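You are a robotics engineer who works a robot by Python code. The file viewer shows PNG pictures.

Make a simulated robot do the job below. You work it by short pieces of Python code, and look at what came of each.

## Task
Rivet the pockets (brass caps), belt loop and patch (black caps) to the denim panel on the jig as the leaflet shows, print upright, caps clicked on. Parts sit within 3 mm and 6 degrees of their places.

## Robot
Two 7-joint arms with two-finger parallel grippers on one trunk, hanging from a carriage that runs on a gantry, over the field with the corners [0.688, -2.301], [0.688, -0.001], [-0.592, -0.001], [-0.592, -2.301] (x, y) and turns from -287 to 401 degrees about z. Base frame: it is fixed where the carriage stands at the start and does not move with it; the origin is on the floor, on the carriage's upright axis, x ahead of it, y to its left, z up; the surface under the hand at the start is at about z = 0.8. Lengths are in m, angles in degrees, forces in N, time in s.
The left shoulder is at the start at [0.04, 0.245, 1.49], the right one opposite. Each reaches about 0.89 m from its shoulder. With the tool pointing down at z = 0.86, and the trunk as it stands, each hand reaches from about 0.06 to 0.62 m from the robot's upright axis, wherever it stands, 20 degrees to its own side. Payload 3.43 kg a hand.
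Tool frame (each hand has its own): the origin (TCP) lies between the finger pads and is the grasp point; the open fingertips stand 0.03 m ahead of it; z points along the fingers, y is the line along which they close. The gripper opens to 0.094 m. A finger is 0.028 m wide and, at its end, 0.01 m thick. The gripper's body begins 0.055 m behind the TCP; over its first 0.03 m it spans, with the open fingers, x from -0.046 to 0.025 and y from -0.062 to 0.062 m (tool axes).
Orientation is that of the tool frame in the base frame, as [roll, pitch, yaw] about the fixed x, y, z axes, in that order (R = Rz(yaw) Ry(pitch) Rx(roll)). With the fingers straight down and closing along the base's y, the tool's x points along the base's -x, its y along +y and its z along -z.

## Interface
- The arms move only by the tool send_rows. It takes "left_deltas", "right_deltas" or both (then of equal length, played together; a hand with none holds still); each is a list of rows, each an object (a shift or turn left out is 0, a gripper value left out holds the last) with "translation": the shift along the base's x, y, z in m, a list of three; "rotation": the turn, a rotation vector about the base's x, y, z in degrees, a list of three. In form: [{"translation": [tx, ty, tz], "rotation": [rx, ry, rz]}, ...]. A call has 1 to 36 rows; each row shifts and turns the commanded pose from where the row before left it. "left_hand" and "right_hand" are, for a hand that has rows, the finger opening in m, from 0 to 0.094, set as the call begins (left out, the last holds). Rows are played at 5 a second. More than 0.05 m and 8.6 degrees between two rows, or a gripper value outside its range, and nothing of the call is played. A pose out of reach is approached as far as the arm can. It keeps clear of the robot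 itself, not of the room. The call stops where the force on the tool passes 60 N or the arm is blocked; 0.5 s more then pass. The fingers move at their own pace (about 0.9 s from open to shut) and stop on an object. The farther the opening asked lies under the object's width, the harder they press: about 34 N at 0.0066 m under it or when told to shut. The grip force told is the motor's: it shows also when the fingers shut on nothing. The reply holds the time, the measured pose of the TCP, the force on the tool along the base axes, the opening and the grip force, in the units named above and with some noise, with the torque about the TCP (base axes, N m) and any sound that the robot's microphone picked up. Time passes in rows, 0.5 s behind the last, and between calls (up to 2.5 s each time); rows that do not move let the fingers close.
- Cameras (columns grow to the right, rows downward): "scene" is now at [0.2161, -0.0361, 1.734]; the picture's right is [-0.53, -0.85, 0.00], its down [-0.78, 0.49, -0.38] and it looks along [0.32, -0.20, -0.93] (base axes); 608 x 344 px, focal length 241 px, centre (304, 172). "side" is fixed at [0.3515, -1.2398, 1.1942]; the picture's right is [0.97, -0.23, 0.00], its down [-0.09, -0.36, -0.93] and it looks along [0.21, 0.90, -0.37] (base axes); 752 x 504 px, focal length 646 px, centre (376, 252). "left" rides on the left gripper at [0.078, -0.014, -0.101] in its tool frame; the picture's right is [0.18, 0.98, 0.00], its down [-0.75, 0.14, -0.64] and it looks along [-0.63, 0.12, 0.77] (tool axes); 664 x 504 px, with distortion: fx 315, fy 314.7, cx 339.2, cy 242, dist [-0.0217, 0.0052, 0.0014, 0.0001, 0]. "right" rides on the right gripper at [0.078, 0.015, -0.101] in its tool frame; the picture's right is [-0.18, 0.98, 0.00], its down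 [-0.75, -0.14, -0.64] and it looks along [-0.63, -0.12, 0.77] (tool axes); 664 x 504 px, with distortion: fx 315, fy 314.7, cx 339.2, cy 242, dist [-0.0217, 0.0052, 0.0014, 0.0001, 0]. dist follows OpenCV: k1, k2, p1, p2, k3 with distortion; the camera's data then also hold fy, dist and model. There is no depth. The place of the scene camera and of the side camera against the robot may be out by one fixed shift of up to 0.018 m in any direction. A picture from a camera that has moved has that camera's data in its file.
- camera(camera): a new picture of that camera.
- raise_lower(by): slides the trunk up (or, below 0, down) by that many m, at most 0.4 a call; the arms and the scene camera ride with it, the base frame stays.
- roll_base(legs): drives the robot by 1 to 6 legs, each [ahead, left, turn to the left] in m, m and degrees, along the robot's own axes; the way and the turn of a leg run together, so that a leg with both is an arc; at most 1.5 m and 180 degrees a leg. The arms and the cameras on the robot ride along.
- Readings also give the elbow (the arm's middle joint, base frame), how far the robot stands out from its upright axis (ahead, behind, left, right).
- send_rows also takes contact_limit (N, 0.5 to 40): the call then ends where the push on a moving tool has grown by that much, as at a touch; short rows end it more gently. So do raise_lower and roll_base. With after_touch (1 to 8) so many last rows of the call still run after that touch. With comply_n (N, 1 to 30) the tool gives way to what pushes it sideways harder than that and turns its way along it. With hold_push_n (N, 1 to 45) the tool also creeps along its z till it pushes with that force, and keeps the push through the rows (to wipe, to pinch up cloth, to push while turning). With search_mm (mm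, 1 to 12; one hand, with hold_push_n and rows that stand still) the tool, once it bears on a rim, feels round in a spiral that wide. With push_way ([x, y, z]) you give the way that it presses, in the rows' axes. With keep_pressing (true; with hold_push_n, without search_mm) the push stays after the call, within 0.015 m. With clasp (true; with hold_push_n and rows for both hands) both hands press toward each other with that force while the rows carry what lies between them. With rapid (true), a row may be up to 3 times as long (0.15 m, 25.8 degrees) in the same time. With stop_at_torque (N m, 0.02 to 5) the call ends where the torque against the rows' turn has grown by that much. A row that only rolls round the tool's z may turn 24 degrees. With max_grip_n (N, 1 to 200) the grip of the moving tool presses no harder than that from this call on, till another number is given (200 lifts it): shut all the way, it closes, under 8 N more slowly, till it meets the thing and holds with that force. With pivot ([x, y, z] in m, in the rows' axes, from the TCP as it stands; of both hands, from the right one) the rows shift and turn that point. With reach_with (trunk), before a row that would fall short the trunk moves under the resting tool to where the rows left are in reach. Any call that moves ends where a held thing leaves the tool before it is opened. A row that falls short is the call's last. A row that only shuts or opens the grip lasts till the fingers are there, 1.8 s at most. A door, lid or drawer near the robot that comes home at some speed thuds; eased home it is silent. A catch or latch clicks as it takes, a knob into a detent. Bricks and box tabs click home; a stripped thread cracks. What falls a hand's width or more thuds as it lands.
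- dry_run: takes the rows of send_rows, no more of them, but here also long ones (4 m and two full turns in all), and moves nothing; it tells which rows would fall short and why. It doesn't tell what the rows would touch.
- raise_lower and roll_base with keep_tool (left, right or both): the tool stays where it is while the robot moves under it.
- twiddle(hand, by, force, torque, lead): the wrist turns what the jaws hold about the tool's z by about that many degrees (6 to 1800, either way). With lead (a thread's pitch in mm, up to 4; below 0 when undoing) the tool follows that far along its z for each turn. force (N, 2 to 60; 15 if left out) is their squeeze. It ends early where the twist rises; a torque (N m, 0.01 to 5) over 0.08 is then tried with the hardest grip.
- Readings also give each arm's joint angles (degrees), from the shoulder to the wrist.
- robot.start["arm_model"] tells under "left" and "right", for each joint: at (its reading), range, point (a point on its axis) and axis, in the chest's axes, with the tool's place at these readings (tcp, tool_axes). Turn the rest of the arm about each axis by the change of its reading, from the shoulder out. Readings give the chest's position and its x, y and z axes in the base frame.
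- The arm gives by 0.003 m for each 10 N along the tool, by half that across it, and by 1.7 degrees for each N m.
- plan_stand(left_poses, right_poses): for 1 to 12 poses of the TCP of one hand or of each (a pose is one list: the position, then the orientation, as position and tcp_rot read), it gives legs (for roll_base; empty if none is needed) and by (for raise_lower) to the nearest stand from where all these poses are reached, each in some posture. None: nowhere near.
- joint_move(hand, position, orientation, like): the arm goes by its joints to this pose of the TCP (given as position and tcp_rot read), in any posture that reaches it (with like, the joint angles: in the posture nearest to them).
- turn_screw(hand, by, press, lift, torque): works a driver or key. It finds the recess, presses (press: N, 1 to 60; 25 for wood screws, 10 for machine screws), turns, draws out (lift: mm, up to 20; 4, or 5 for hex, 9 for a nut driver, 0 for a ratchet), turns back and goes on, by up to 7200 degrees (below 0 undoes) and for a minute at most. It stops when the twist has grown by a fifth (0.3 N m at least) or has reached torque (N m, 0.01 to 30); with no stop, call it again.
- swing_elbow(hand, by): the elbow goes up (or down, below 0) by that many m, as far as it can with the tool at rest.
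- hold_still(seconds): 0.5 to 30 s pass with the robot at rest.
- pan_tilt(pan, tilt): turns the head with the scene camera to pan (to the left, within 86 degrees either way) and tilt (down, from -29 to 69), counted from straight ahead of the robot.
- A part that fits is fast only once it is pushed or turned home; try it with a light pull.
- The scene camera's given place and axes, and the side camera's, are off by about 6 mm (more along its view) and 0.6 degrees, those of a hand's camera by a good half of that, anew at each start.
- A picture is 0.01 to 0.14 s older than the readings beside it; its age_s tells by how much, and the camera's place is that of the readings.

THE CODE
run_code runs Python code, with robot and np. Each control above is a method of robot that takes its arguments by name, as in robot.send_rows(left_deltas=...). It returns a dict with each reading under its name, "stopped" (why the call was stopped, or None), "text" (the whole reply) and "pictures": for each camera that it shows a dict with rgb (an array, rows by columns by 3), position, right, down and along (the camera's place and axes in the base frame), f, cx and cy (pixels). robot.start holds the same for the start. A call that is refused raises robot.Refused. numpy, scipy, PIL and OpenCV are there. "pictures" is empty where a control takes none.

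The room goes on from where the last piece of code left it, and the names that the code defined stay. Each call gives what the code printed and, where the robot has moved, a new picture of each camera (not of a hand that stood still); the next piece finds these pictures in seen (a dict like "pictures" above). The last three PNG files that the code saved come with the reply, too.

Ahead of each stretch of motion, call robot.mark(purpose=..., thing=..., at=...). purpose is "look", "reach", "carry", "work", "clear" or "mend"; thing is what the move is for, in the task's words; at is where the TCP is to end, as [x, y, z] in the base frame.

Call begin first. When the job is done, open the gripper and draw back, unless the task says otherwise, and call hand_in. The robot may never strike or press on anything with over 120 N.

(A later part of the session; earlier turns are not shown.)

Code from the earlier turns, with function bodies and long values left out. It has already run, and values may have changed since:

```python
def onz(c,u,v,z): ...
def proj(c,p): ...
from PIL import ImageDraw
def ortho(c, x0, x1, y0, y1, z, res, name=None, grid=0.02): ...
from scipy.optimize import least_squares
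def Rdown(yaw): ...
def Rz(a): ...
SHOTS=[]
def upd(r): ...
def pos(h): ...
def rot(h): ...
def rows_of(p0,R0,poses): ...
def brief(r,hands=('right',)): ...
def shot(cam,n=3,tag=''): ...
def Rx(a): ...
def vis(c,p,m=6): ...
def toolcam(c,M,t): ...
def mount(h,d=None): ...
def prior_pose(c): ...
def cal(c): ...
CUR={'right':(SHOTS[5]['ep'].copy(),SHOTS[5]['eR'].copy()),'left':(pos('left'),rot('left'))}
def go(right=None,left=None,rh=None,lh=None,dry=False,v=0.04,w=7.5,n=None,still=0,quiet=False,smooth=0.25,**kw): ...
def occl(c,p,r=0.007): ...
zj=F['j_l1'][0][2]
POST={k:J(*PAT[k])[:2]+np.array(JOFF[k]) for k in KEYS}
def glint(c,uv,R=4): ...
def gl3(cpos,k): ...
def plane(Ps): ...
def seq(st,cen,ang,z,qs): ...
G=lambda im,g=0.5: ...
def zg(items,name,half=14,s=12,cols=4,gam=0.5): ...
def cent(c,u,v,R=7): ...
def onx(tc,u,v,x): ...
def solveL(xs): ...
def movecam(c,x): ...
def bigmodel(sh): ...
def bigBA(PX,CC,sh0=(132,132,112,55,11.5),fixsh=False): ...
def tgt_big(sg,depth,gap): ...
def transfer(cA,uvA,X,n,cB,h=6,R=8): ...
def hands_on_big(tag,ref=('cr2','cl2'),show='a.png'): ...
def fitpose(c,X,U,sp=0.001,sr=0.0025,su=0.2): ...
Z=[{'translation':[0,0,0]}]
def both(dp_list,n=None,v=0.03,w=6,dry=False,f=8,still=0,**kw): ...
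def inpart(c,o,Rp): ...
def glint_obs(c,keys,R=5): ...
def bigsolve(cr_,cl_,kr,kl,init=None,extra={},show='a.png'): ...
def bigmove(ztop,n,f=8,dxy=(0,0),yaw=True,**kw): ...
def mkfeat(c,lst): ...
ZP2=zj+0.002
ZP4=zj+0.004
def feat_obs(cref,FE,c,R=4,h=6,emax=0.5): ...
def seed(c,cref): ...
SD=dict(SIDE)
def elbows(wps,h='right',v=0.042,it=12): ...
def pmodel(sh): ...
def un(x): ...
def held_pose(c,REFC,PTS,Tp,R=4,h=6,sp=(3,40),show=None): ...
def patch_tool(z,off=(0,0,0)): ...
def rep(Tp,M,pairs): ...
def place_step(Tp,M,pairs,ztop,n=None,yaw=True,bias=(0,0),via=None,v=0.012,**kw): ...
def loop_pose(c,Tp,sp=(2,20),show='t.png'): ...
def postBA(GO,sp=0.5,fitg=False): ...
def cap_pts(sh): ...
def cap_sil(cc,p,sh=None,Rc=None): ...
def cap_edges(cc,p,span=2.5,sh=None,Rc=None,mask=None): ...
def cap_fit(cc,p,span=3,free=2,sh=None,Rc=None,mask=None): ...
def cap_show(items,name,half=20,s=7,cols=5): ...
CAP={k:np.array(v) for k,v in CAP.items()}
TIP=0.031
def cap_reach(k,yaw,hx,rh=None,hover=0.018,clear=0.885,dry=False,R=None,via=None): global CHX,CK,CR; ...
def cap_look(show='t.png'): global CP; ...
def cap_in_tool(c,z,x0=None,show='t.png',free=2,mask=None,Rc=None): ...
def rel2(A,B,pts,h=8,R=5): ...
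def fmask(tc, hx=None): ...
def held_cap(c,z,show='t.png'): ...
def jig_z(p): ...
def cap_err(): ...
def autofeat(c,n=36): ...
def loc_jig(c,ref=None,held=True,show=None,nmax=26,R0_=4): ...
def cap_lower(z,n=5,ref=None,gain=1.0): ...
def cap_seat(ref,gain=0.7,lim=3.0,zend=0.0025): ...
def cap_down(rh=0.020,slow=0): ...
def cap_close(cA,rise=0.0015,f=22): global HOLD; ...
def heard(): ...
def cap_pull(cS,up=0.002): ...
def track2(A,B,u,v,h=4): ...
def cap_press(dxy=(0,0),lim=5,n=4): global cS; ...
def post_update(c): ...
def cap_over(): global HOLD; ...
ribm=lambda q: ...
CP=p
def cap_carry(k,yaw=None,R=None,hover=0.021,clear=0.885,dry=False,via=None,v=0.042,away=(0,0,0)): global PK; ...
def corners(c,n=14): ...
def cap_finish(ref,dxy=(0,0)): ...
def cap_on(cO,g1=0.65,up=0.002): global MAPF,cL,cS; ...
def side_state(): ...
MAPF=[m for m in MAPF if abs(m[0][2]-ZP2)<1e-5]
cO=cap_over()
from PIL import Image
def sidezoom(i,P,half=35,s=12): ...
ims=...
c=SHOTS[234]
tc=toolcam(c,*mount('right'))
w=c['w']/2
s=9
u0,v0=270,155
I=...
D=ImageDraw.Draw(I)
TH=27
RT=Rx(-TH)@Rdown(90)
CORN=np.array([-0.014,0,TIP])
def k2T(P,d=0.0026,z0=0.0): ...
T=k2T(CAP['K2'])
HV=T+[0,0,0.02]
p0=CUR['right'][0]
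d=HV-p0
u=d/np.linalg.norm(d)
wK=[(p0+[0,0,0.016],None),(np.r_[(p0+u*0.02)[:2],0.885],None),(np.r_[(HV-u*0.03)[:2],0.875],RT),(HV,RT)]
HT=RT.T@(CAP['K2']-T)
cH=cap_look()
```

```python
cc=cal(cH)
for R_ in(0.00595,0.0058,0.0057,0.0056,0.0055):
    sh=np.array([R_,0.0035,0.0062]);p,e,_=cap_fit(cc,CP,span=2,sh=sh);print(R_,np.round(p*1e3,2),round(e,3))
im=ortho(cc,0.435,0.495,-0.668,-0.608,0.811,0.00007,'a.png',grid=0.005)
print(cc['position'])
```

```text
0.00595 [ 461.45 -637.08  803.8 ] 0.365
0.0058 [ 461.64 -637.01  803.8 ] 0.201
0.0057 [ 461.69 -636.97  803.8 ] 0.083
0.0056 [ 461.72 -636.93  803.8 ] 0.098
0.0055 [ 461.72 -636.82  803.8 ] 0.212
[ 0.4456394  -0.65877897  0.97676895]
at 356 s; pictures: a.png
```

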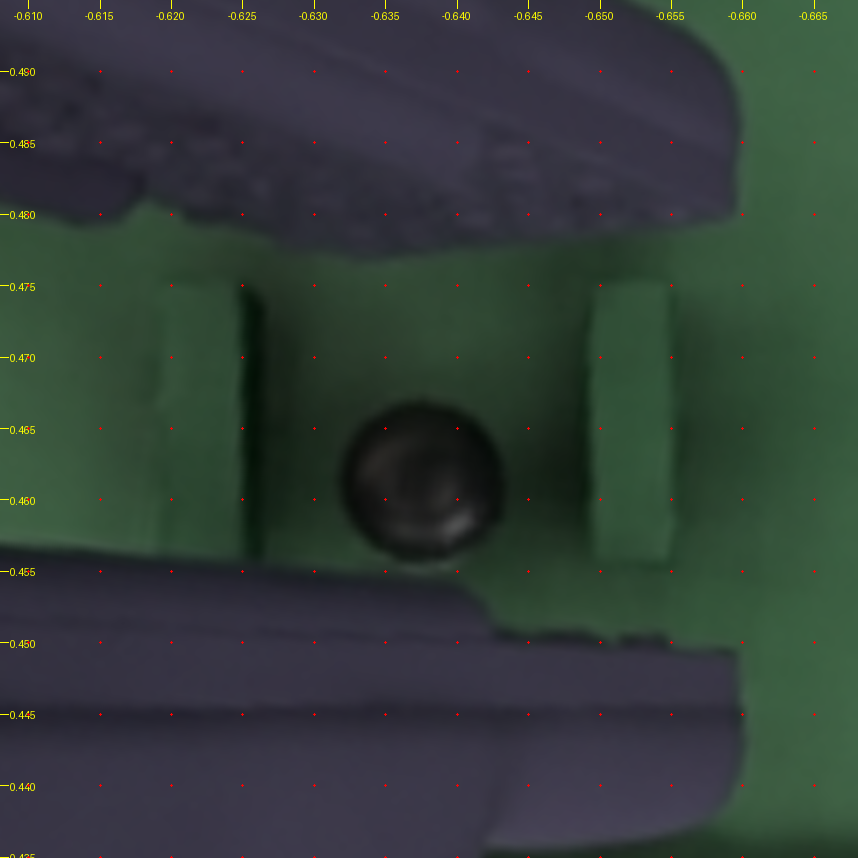

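```python
CSH2=np.array([0.00566,0.0035,0.0062])
CP,e,_=cap_fit(cc,CP,span=2,sh=CSH2)
p0,R0=CUR['right'];T=CP+np.array([0,0.0023,0])-R0@CORN;dz=p0[2]-T[2];print(np.round((T-p0)*1e3,2))
zs=[];z=dz
while z>0.0075: z-=0.0042;zs.append(z)
zs+=[q for q in(0.0045,0.0026,0.0012,0.0001,-0.001,-0.002,-0.003,-0.004) if q<zs[-1]-0.0008]
P_=[np.r_[(p0+(T-p0)*min(1,(i+1)/2))[:2],T[2]+z] for i,z in enumerate(zs)]
rows=rows_of(p0,R0,[(p,R0) for p in P_])
r=upd(robot.send_rows(right_deltas=rows,right_hand=0.020,contact_limit=2.5));brief(r);CUR['right']=(pos('right'),rot('right'));print(len(rows),'rows; read-T',np.round((pos('right')-T)*1e3,1),r['right_wrist_torque'])
cA=shot('right',8,'at K2')
cA['ep'],cA['eR']=prior_pose(cA);cc=cal(cA)
p,e,_=cap_fit(cc,CP,span=5,sh=CSH2);p,e,_=cap_fit(cc,p,span=2,sh=CSH2);print(p,e)
corner=cA['ep']+cA['eR']@CORN;print('corner-cap',np.round((corner-p)*1e3,2))
cap_show([(cc,p,'K2')],'t.png',half=45,s=9)
```

```text
[  0.25   0.34 -20.17]
right t 357.7 p [0.4609, -0.6332, 0.8367] rot [179.9, -26.9, -89.7] F [1.1, 0.4, -0.5] w 0.02 g 0.1 q [12.3, 67.0, -85.7, 93.2, -33.3, -49.6, 31.4]
STOPPED stopped in row 8 (right hand): the force on the tool changed by as much as was asked; the commanded pose now lies on the row's line, as far along as the tool got
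10 rows; read-T [-0.9 -0.1 -1.1] [0.02, 0.0, 0.02]
[ 0.46109087 -0.63778465  0.8038    ] 0.2451446990125941
corner-cap [-0.06  2.68 -0.97]
at 358 s; pictures: scene, right, side, t.png
```

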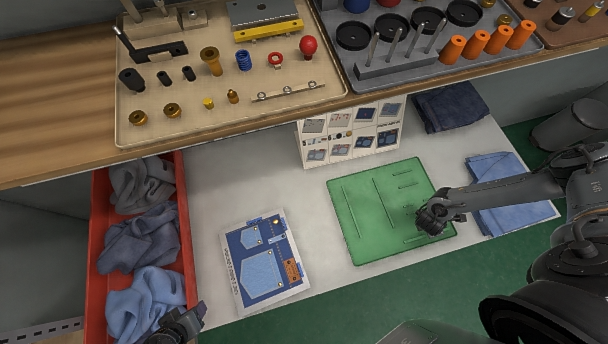

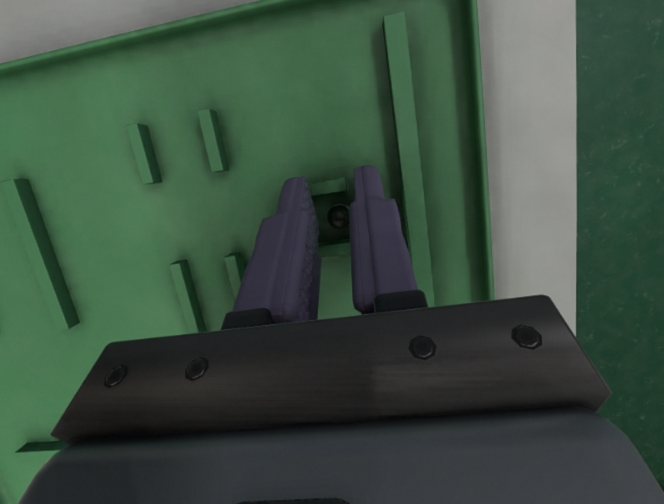

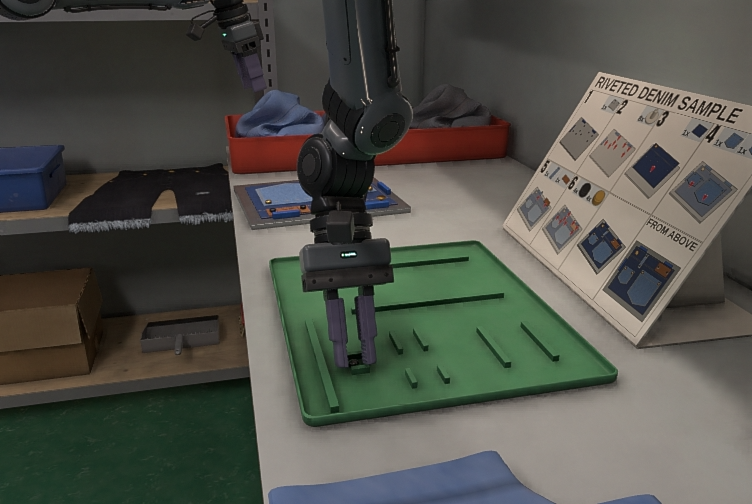

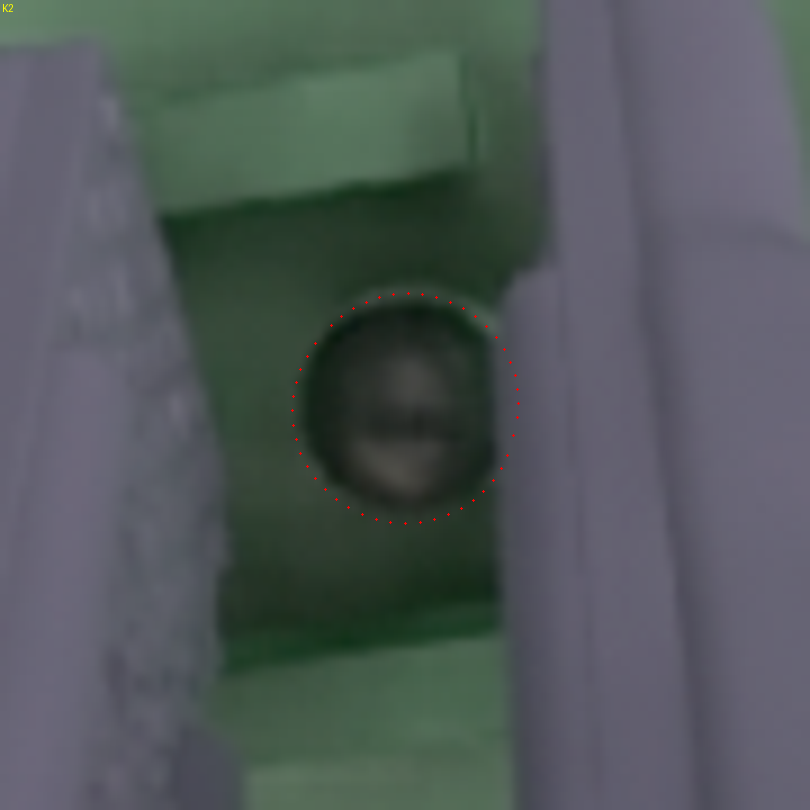

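```python
CPA=p.copy()
r=upd(robot.send_rows(right_deltas=[{'translation':[0,0,0.0007]}]+Z*3,right_hand=0.0,max_grip_n=22));brief(r)
cB=shot('right',10,'gripped K2')
pts=corners(cA);print(len(pts),np.round(pts,3))
try: mv=rel2(cA,cB,pts)
except Exception as e: print('rel2',e)
if 'ep' not in cB: cB['ep'],cB['eR']=prior_pose(cB)
print('prior moved',np.round((prior_pose(cB)[0]-prior_pose(cA)[0])*1e3,2))
h=cB['eR'].T@(CPA-cB['ep']);print('cap in tool',np.round(h*1e3,2));h[1]=0
tc=toolcam(cB,*mount('right'));RC=cB['eR'].T
cap_show([(tc,h,'K2',RC)],'t.png',half=40,s=11)
```

```text
right t 359.2 p [0.4614, -0.6341, 0.8374] rot [180.0, -26.9, -89.7] F [0.1, 0.0, 1.0] w 0.0109 g 22.1 q [12.2, 67.2, -85.8, 93.2, -33.0, -49.5, 31.3]
12 [[ 70.    326.      0.807]
 [178.    264.      0.807]
 [155.    181.      0.807]
 [140.    124.      0.807]
 [ 17.    181.      0.807]
 [220.    168.      0.807]
 [212.    109.      0.807]
 [ 27.    180.      0.807]
 [144.    185.      0.807]
 [200.    113.      0.807]
 [231.    164.      0.807]
 [128.    128.      0.807]]
moved [-0.12 -0.82  0.37] n 11 rms 0.09 sd [0.04 0.04 0.11]
prior moved [ 0.31 -0.67  0.92]
cap in tool [-12.09  -0.13  31.3 ]
at 359 s; pictures: scene, right, side, t.png
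```

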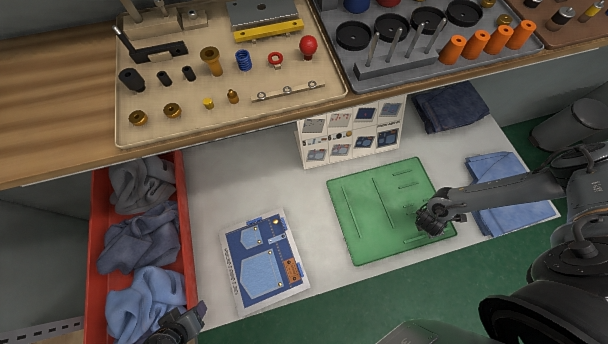

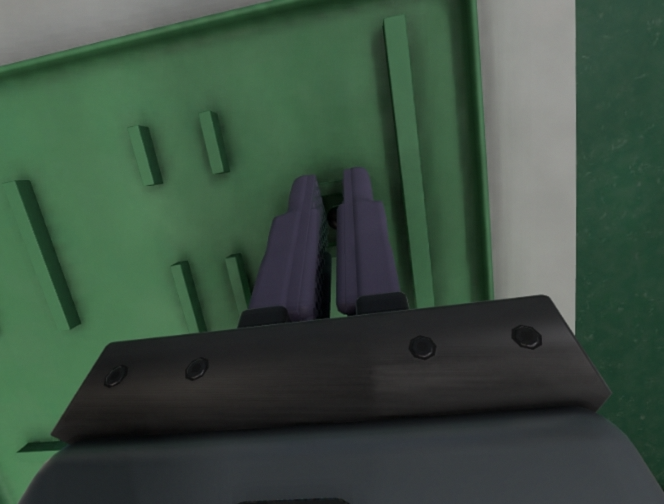

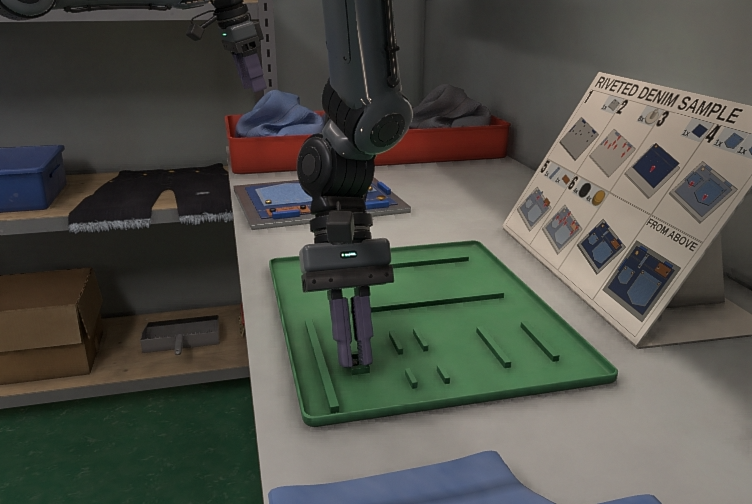

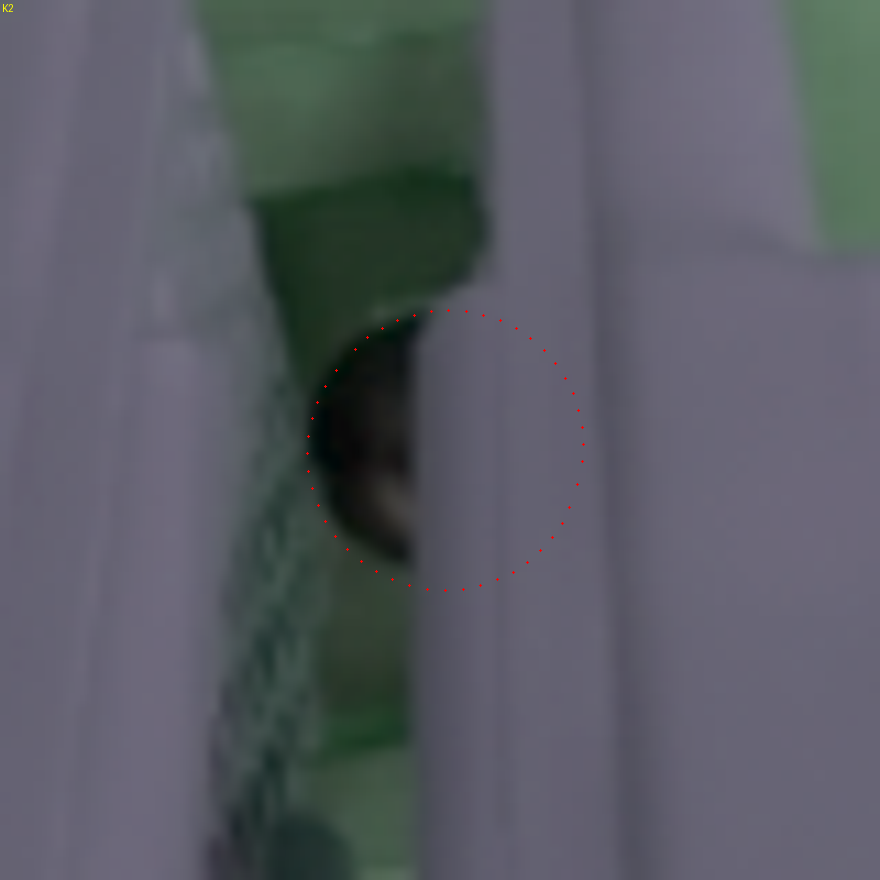

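```python
UPT=cB['eR'].T@np.array([0,0,1.]);HZT=cB['eR'].T@np.array([0,-1.,0])   # world up, and level direction toward the camera, in the tool frame
def lmask(q):
    d=q-q.mean(0);a=d[:,0]/np.linalg.norm(d,axis=1);return ((a<-0.33)&(a>-0.85))*1.0
def held_tilt(c,p,show='t.png'):
    tc=toolcam(c,*mount('right'));p=np.array(p)
    for sp in(3,2,1.3):
        s_,w=cap_edges(tc,p,sp,CSH2,RC,lmask);p0=p.copy()
        s=least_squares(lambda x:w*(cap_sil(tc,p0+x[0]*1e-3*HZT,CSH2,RC)[1]+x[1]-s_),[0.01,0.01],loss='cauchy',f_scale=0.4);p=p0+s.x[0]*1e-3*HZT;p[1]=0
    print('held cap',np.round(p*1e3,2),'size',round(s.x[1],2),np.round(s.fun[w>0],1).tolist())
    if show:cap_show([(tc,p,'',RC)],show,half=30,s=12)
    return p
HOLD=held_tilt(cB,h)
print('corner past centre',round(-(CORN-HOLD)@HZT*1e3,2),'corner over rim',round((CORN-HOLD)@UPT*1e3,2))
print({k:np.round((v-POST['l2'])*1e3,1).tolist() for k,v in POST.items()})
Rg=cB['eR']
for yaw in(95,110,125,140,155,170,185,200):
    R2=Rz(yaw-90)@Rg;T2=np.r_[POST['l2'],zj+0.004]-R2@HOLD
    g=np.array([[x,sy*y,z] for x in np.linspace(-0.014,0.014,29) for sy in(-1,1) for y in np.linspace(0.0055,0.020,15) for z in np.linspace(0.012,TIP,10)])@R2.T+T2
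    g=g[g[:,2]<zj+0.0115]
    print(yaw,{k:round((np.linalg.norm(g[:,:2]-POST[k],axis=1).min()-0.0057)*1e3,1) for k in POST if k!='l2' and np.linalg.norm(POST[k]-POST['l2'])<0.06})
```

```text
held cap [-11.67   0.    31.51] size 0.03 [0.1, 0.1, 0.1, -0.2, -0.2, -0.2, -0.3, -0.0, 0.3, 0.4]
corner past centre 2.31 corner over rim -0.6
{'s1': [59.6, 44.1], 's2': [10.5, 39.7], 'l1': [4.9, -48.3], 'l2': [0.0, 0.0], 'b1': [-37.0, 10.5], 'b2': [-146.4, 0.2], 'p1': [-88.0, -47.1], 'p2': [-143.7, -51.8]}
95 {'s2': np.float64(26.8), 'l1': np.float64(30.3), 'b1': np.float64(12.0)}
110 {'s2': np.float64(22.0), 'l1': np.float64(28.4), 'b1': np.float64(14.2)}
125 {'s2': np.float64(17.6), 'l1': np.float64(23.9), 'b1': np.float64(18.5)}
140 {'s2': np.float64(14.9), 'l1': np.float64(20.2), 'b1': np.float64(23.4)}
155 {'s2': np.float64(14.8), 'l1': np.float64(19.1), 'b1': np.float64(26.2)}
170 {'s2': np.float64(15.2), 'l1': np.float64(21.0), 'b1': np.float64(26.4)}
185 {'s2': np.float64(12.9), 'l1': np.float64(22.8), 'b1': np.float64(24.0)}
200 {'s2': np.float64(11.7), 'l1': np.float64(21.9), 'b1': np.float64(19.4)}
at 359 s; pictures: t.png
```

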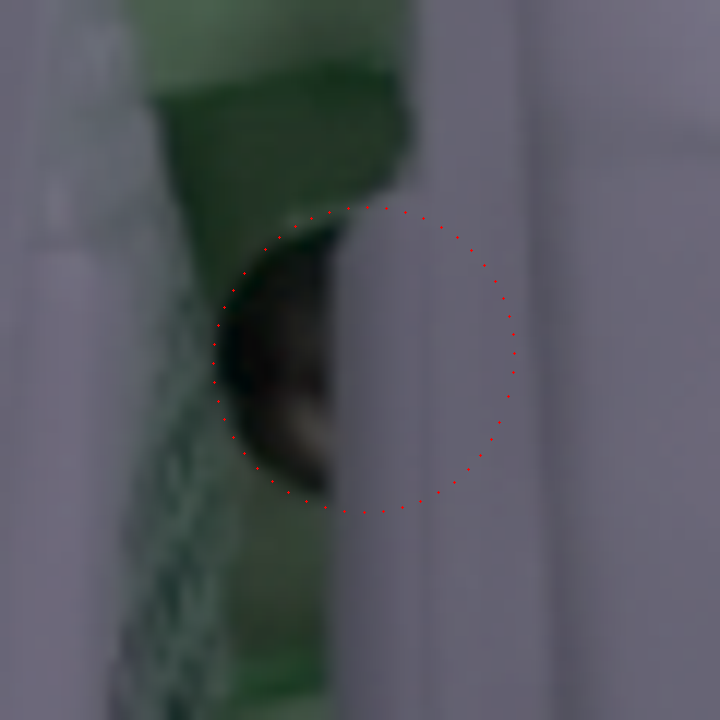

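```python
def l2path(yaw,back=0.014,hover=0.0175):
    R2=Rz(yaw-90)@Rg;T2=np.r_[POST['l2'],zj+0.004]-R2@HOLD;HV=T2+[0,0,hover]-back*(R2@HZT)
    p0=CUR['right'][0];d=HV-p0;d[2]=0;u=d/np.linalg.norm(d)
    return [(p0+[0,0,0.018],None),(np.r_[(p0+u*0.02)[:2],0.882],None),(np.r_[(HV-u*0.03)[:2],0.882],R2),(HV,R2)],T2,R2
for yaw in(160,180):
    w2,T2,R2=l2path(yaw);go(right=w2,v=0.042,dry=True);elbows(w2)
```

```text
19 every row is in reach
max elbow x [ 0.501 -0.339  1.204  0.   ] end [ 0.497 -0.314  1.208  0.   ] [ 34.  -2. -89.  63. -49. -76. -13.]
19 every row is in reach
max elbow x [ 0.546 -0.349  1.234  0.   ] end [ 0.536 -0.33   1.23   0.   ] [  42.    3. -104.   72.  -45.  -67.  -21.]
at 359 s; pictures: scene, side
```

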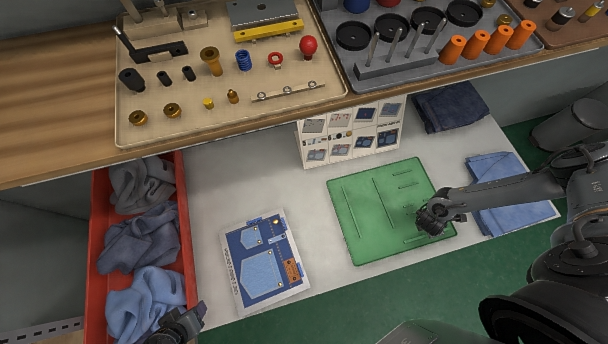

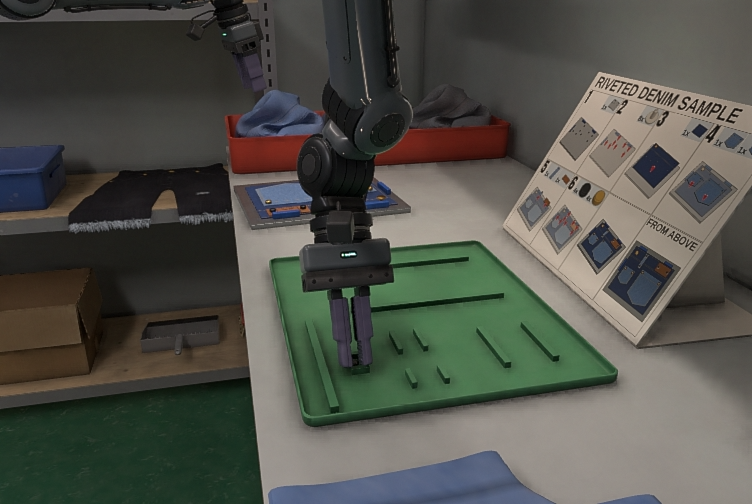

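```python
w2,T2,R2=l2path(180);PK='l2'
robot.mark(purpose='carry',thing='black cap',at=[float(x) for x in T2])
r=go(right=[(CUR['right'][0]+[0,0,0.016],None)],n=3)
cU=shot('right',3,'lifted K2');h2=held_tilt(cU,HOLD)
if not r['stopped'] and r['right_gripper_width']>0.0104 and np.linalg.norm(h2-HOLD)<0.0005:
    w2[0]=(CUR['right'][0]+[0,0.001,0.008],None)
    go(right=w2,v=0.042)
    cO=shot('right',8,'over l2');h3=held_tilt(cO,HOLD)
    loc_jig(cO,show='a.png')
```

```text
right t 360.2 p [0.4619, -0.6347, 0.8543] rot [180.0, -26.9, -89.7] F [-0.8, -0.1, 0.7] w 0.0109 g 22.1 q [12.3, 69.6, -85.0, 96.8, -34.9, -50.4, 32.7]
   read-cmd [ 0.9 -0.3  1.1] [-0.   -0.04  0.05] elbow [0.4422, -0.6896, 1.3441]
held cap [-11.68   0.    31.5 ] size -0.1 [0.1, 0.1, 0.0, -0.1, -0.2, -0.2, -0.1, 0.0, 0.0, 0.2]
right t 364.2 p [0.5467, -0.0563, 0.8674] rot [179.9, -27.1, 0.1] F [-0.1, 0.5, -0.5] w 0.0109 g 21.8 q [45.3, -0.1, -108.8, 71.1, -50.4, -63.0, -11.3]
   read-cmd [2.5 0.9 1.1] [-0.05 -0.2  -0.2 ] elbow [0.5441, -0.3134, 1.2427]
held cap [-11.72   0.    31.49] size -0.23 [-0.0, 0.1, 0.1, -0.1, -0.0, -0.2, -0.3, -0.0, 0.2, 0.4]
loc [ 1.   0.6 -0.2  0.7 -0.5  2.2] {} feat 20 med 0.09 bad 0
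Traceback (most recent call last):
  File "code217", line 9, in <module>
    loc_jig(cO,show='a.png')
    ~~~~~~~^^^^^^^^^^^^^^^^^
  File "code167", line 49, in loc_jig
    if show:zg([(c['rgb'],*q) for k,q in Gs],show,half=9,s=11,cols=7)
            ~~^^^^^^^^^^^^^^^^^^^^^^^^^^^^^^^^^^^^^^^^^^^^^^^^^^^^^^^
  File "code110", line 13, in zg
    I.save(name)
    ~~~~~~^^^^^^
ValueError: cannot write empty image
at 364 s; pictures: scene, right, side, t.png
```

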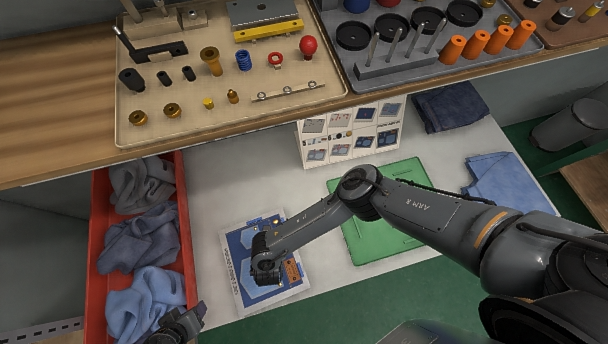

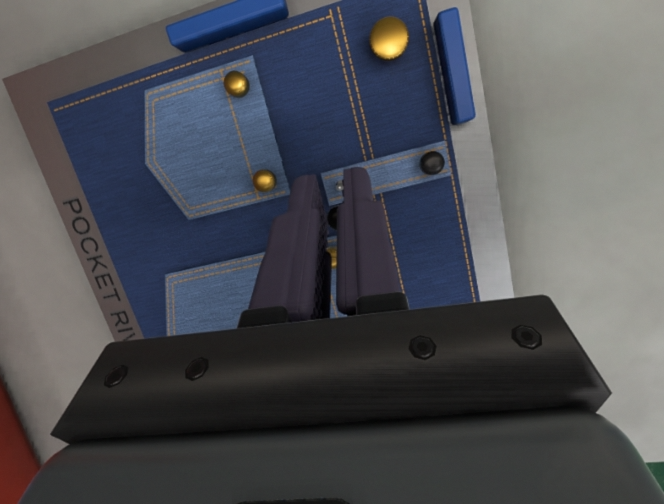

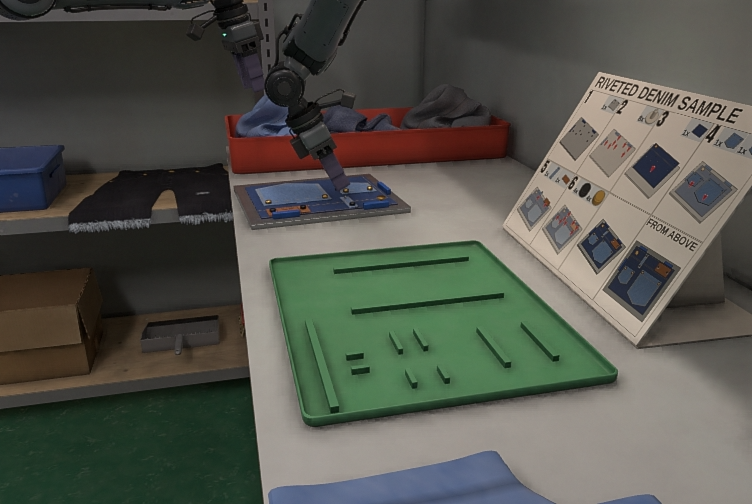

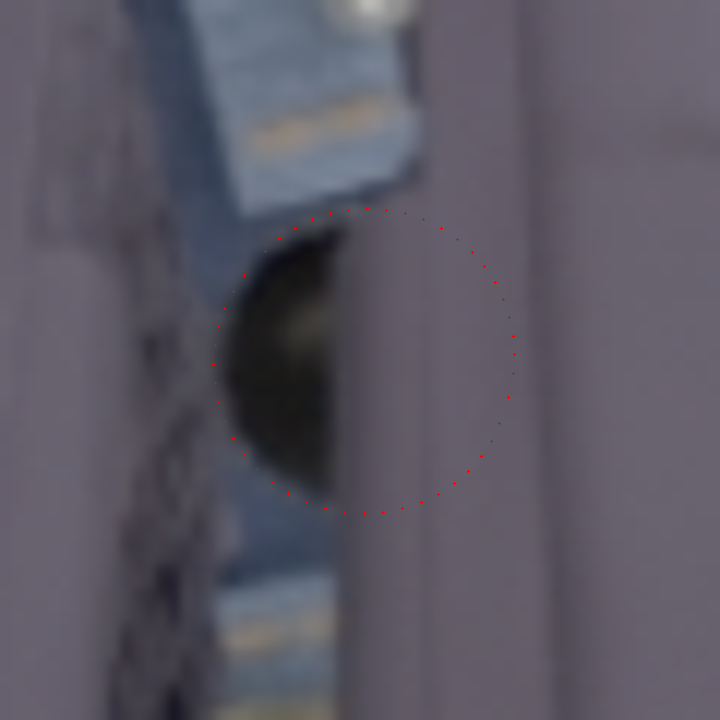

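```python
cc=cal(cO);cap_err()
uv=proj(cc,gl3(cc['position'],'l2'))[0];q,val=glint(cO,uv,3);X=gl3(cc['position'],'l2');print(uv,q,np.round((onz(cc,*q,X[2])-X)*1e3,2))
s=24;u0,v0=322,170
I=Image.fromarray(G(cO['rgb'],0.7)).crop((u0,v0,u0+36,v0+36)).resize((36*s,36*s),Image.BICUBIC);D=ImageDraw.Draw(I)
for z,rr,col in((zj+0.0075,0.002,(255,0,0)),(zj+0.004,0.0027,(0,255,0)),(zj+0.009,0.0001,(255,0,0))):
    a=np.linspace(0,2*np.pi,25);P_=np.c_[POST['l2'][0]+rr*np.cos(a),POST['l2'][1]+rr*np.sin(a),np.full(25,z)]
    for a_,b_ in proj(cc,P_): x,y=(a_-u0+.5)*s,(b_-v0+.5)*s;D.ellipse([x-2,y-2,x+2,y+2],fill=col)
I.save('a.png')
for k in('l1','s2','s1'):
    p,e,_=cap_fit(cc,np.r_[POST[k],ZP4],sh=CSH2);print(k,np.round((p[:2]-POST[k])*1e3,2),round(e,2))
print(np.round(np.degrees((CUR['right'][1]@UPT)[:2]),2))
```

```text
cap-post [-10.49   1.28] rim over jig 21.97 tilt [-2.611e+01 -2.000e-02]
[340.96405579 193.39698441] [339.57505774 188.19630485] [2.77 0.3  0.  ]
l1 [ 0.36 -1.13] 0.21
s2 [-0.48  0.03] 0.53
s1 [0.74 0.96] 0.36
[-0.21  0.  ]
at 364 s; pictures: a.png
```

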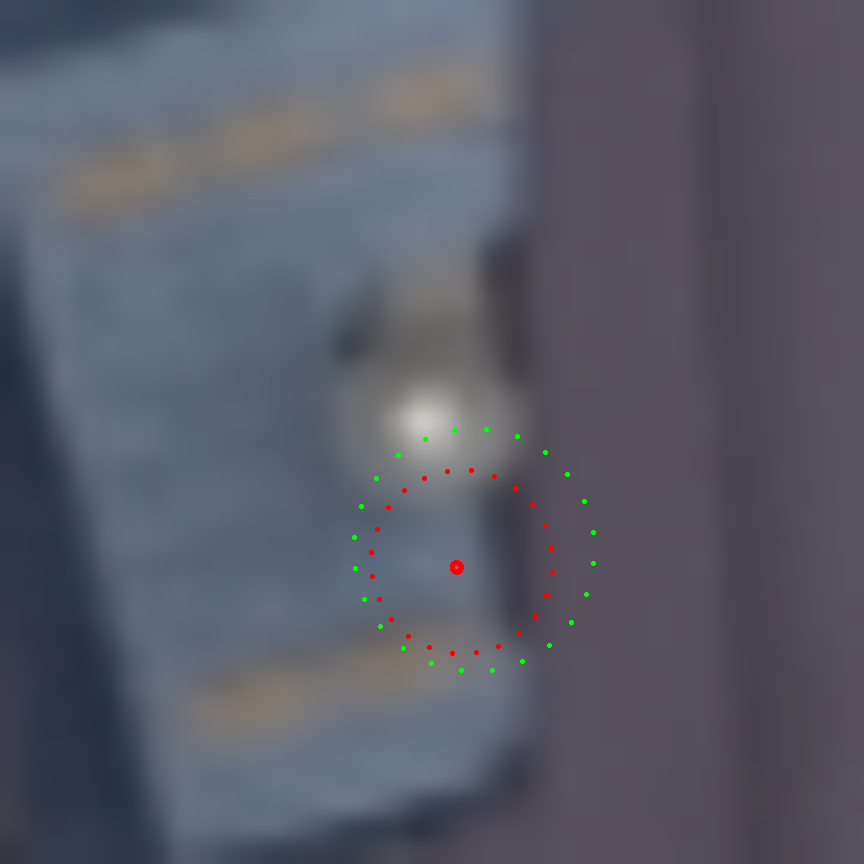

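```python
x0,x1,y0,y1=0.545,0.585,-0.122,-0.005;res=0.0001
ims=[]
for c in (SHOTS[211],SHOTS[224],SHOTS[234],cO):
    k=cal(c);im=Image.fromarray(G(ortho(k,x0,x1,y0,y1,zj+0.004,res),0.7));D=ImageDraw.Draw(im)
    for n in('l1','l2','s2'):
        X=POST[n];q=((y1-X[1])/res,(x1-X[0])/res);D.ellipse([q[0]-27,q[1]-27,q[0]+27,q[1]+27],outline=(0,255,0))
        t=onz(k,*proj(k,np.r_[X,zj+0.009])[0],zj+0.004);q=((y1-t[1])/res,(x1-t[0])/res);D.ellipse([q[0]-3,q[1]-3,q[0]+3,q[1]+3],fill=(255,0,0))
    D.text((3,3),c['tag']+str(np.round(k['position'],3)),fill=(255,255,0));ims.append(im)
W,H=ims[0].size;I=Image.new('RGB',(W,H*4))
for i,m in enumerate(ims):I.paste(m,(0,H*i))
I.save('a.png')
print(POST['l2'],POST['l1'])
```

```text
[ 0.56208766 -0.05722847] [ 0.56696693 -0.10549343]
at 364 s; pictures: a.png
```

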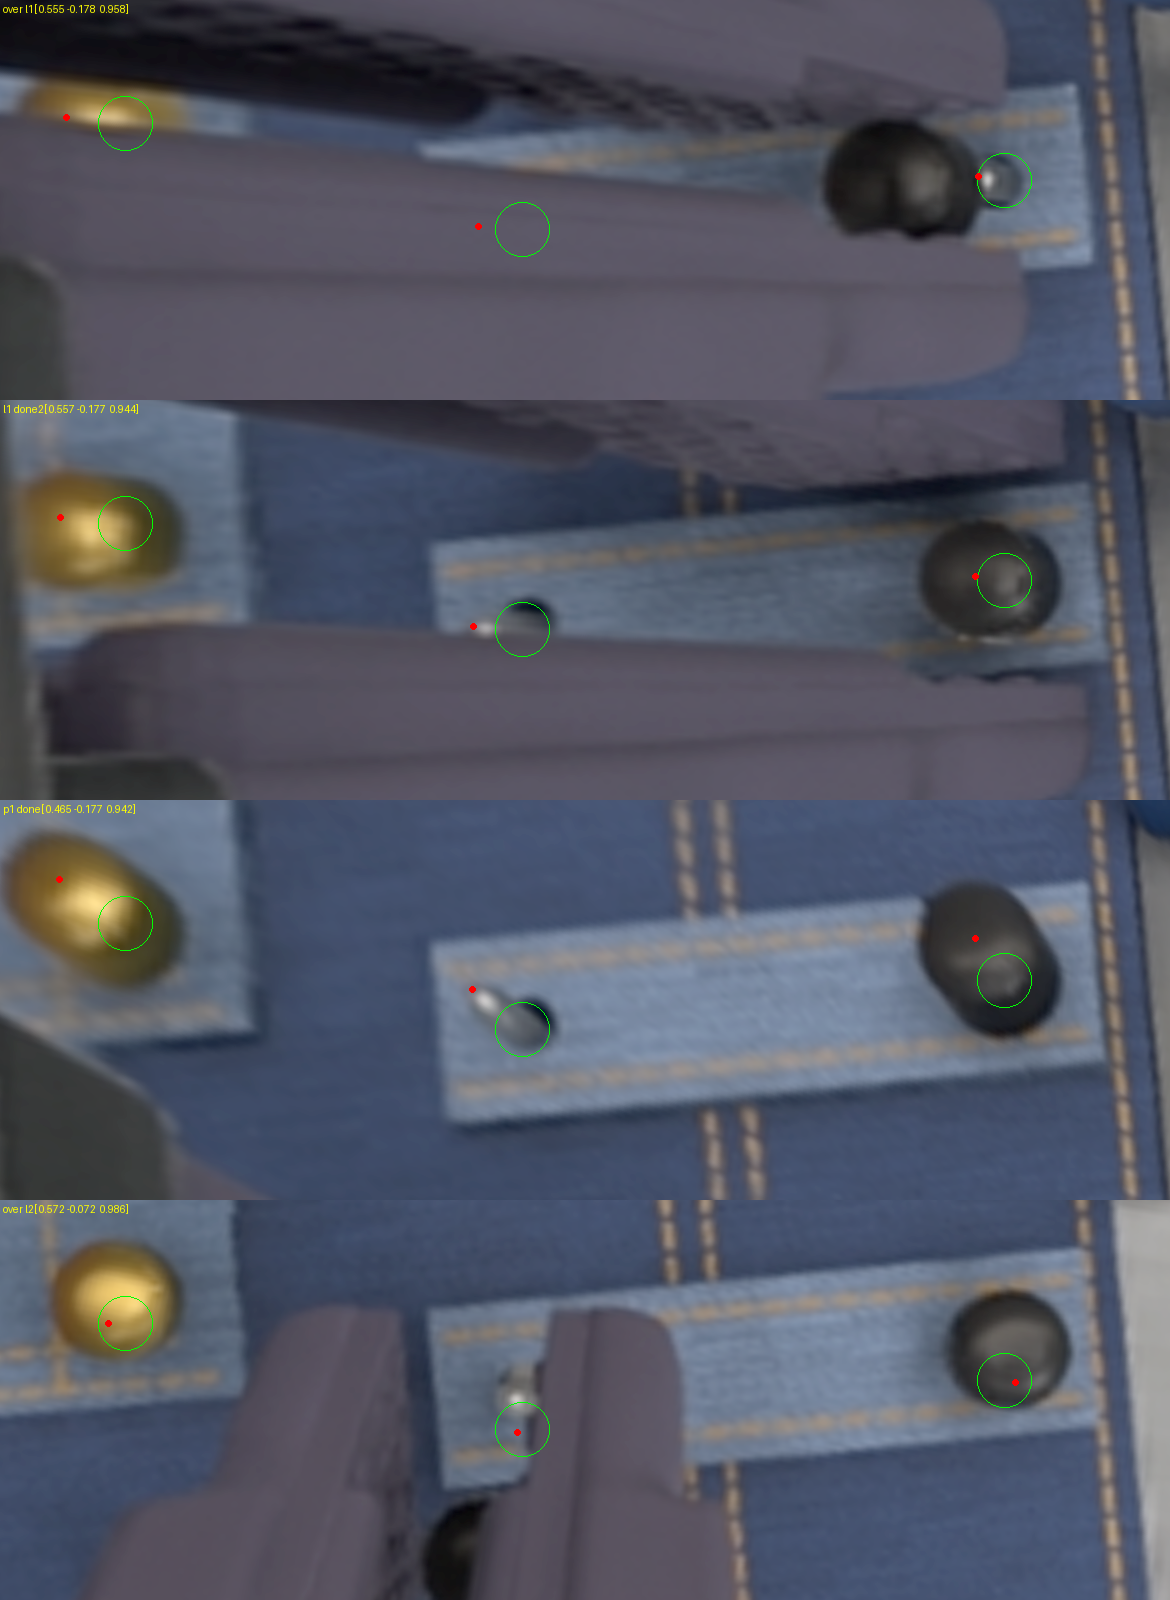

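```python
ref=dict(cO);ref['ep']=cO['ep']+[-0.0033,0,0]
loc_jig(cO,ref)
cc=cal(cO);cap_err()
X=gl3(cc['position'],'l2');uv=proj(cc,X)[0];q,val=glint(cO,uv,3);print(uv,q,np.round((onz(cc,*q,X[2])-X)*1e3,2))
s=24;u0,v0=322,170
I=Image.fromarray(G(cO['rgb'],0.7)).crop((u0,v0,u0+36,v0+36)).resize((36*s,36*s),Image.BICUBIC);D=ImageDraw.Draw(I)
for z,rr,col in((zj+0.0075,0.002,(255,0,0)),(zj+0.004,0.0027,(0,255,0)),(zj+0.009,0.0001,(255,0,0))):
    a=np.linspace(0,2*np.pi,25);P_=np.c_[POST['l2'][0]+rr*np.cos(a),POST['l2'][1]+rr*np.sin(a),np.full(25,z)]
    for a_,b_ in proj(cc,P_): x,y=(a_-u0+.5)*s,(b_-v0+.5)*s;D.ellipse([x-2,y-2,x+2,y+2],fill=col)
I.save('b.png')
ims=[]
for c in (SHOTS[234],cO):
    k=cal(c);im=Image.fromarray(G(ortho(k,x0,x1,y0,y1,zj+0.004,res),0.7));D=ImageDraw.Draw(im)
    for n in('l1','l2','s2'):
        X=POST[n];q=((y1-X[1])/res,(x1-X[0])/res);D.ellipse([q[0]-27,q[1]-27,q[0]+27,q[1]+27],outline=(0,255,0))
        t=onz(k,*proj(k,np.r_[X,zj+0.009])[0],zj+0.004);q=((y1-t[1])/res,(x1-t[0])/res);D.ellipse([q[0]-3,q[1]-3,q[0]+3,q[1]+3],fill=(255,0,0))
    ims.append(im)
I=Image.new('RGB',(W,H*2))
for i,m in enumerate(ims):I.paste(m,(0,H*i))
I.save('a.png'); print(np.round(np.degrees((CUR['right'][1]@UPT)[:2]),2))
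```

```text
loc [-2.4  0.3 -0.2  0.2  0.1  1.7] {'l2': [0.0, -0.3]} feat 26 med 0.11 bad 0
cap-post [-13.89   1.  ] rim over jig 22.01 tilt [-2.608e+01  2.000e-02]
[339.4041496  187.00715279] [339.37254902 187.27170868] [-0.13  0.04  0.  ]
[-0.18  0.03]
at 364 s; pictures: b.png, a.png
```

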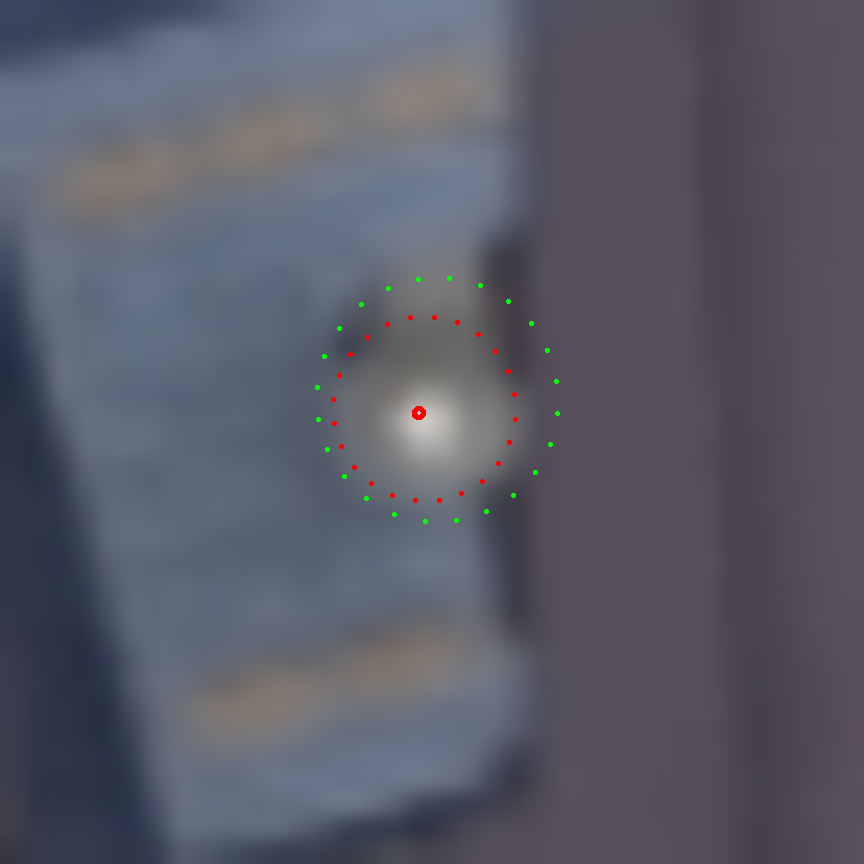

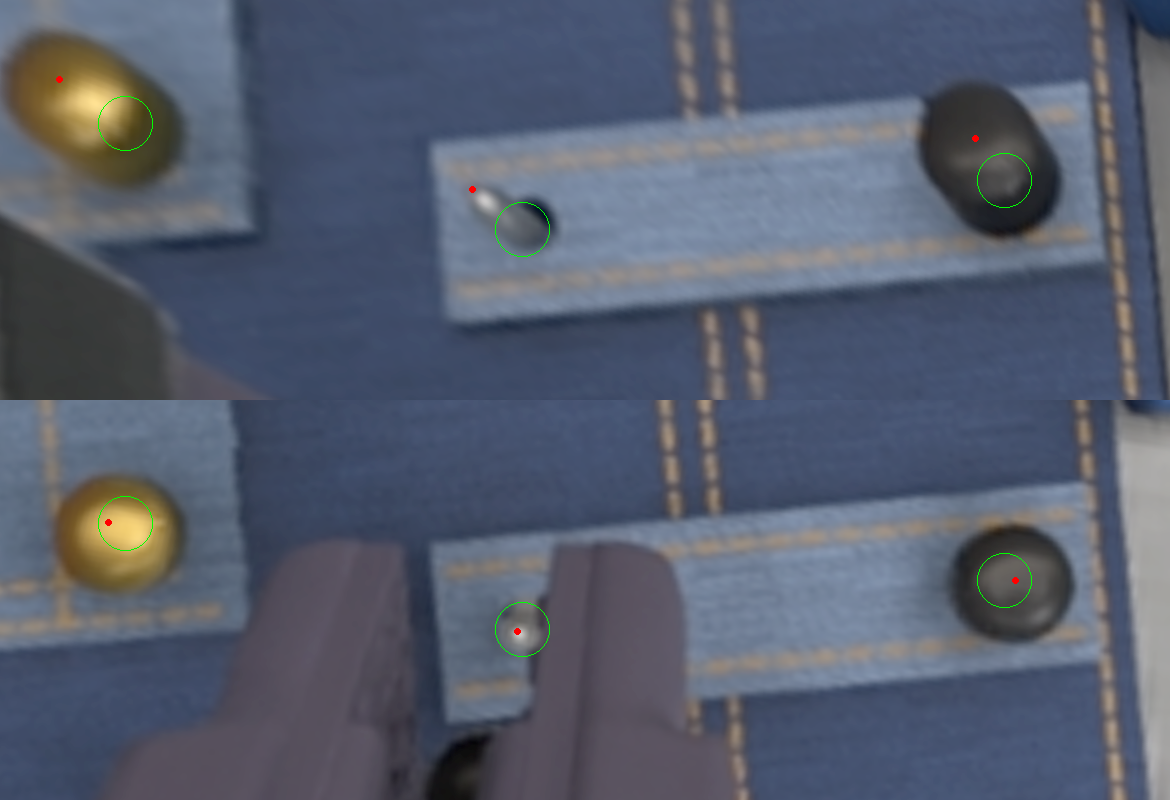

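```python
MAPF_old=MAPF
MAPF=[m for m in MAPF if abs(m[0][2]-ZP2)<1e-5]+autofeat(cO,60)
def capcheck(c):
    cc=cal(c);o={}
    for k in('l1','s2','s1'):
        p=np.r_[POST[k],ZP4]
        if not vis(cc,p,14) or occl(c,p,0.006):continue
        p,e,_=cap_fit(cc,p,span=8,sh=CSH2);p,e,_=cap_fit(cc,p,span=2,sh=CSH2);o[k]=(np.round((p[:2]-POST[k])*1e3,2).tolist(),round(e,2))
    print('other caps',o)
capcheck(cO)
e,z0=cap_err();p0=CUR['right'][0]
go(right=[(p0+[0.010,-0.0005,-0.0045],None),(p0+[0.0136,-0.0007,0.0122-z0],None)],n=6)
cL=shot('right',6,'low over l2');loc_jig(cL,cO);cap_err();capcheck(cL);h3=held_tilt(cL,HOLD)
```

```text
other caps {'l1': ([-0.32, -0.32], 0.18), 's2': ([-0.97, 0.28], 0.24), 's1': ([-0.12, -0.07], 0.47)}
cap-post [-13.89   1.  ] rim over jig 22.01 tilt [-2.608e+01  2.000e-02]
right t 365.6 p [0.5583, -0.0572, 0.8571] rot [179.9, -27.1, 0.1] F [-0.6, -0.2, 0.1] w 0.0109 g 22.3 q [46.2, -0.5, -110.6, 68.4, -47.2, -60.2, -13.3]
   read-cmd [ 0.5 -0.3  0.1] [-0.02 -0.03 -0.05] elbow [0.5453, -0.3098, 1.2467]
loc [-1.6  0.7 -0.7  0.   0.5  0.8] {} feat 26 med 0.07 bad 0
cap-post [-0.74  0.4 ] rim over jig 12.29 tilt [-2.608e+01  1.000e-02]
other caps {'l1': ([-0.37, -0.35], 0.18), 's2': ([-1.04, 0.31], 0.2), 's1': ([-0.08, -0.15], 0.43)}
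held cap [-11.73   0.    31.48] size -0.18 [0.0, 0.1, 0.0, -0.2, -0.1, -0.2, -0.2, 0.0, 0.1, 0.2]
at 366 s; pictures: scene, right, side, t.png
```

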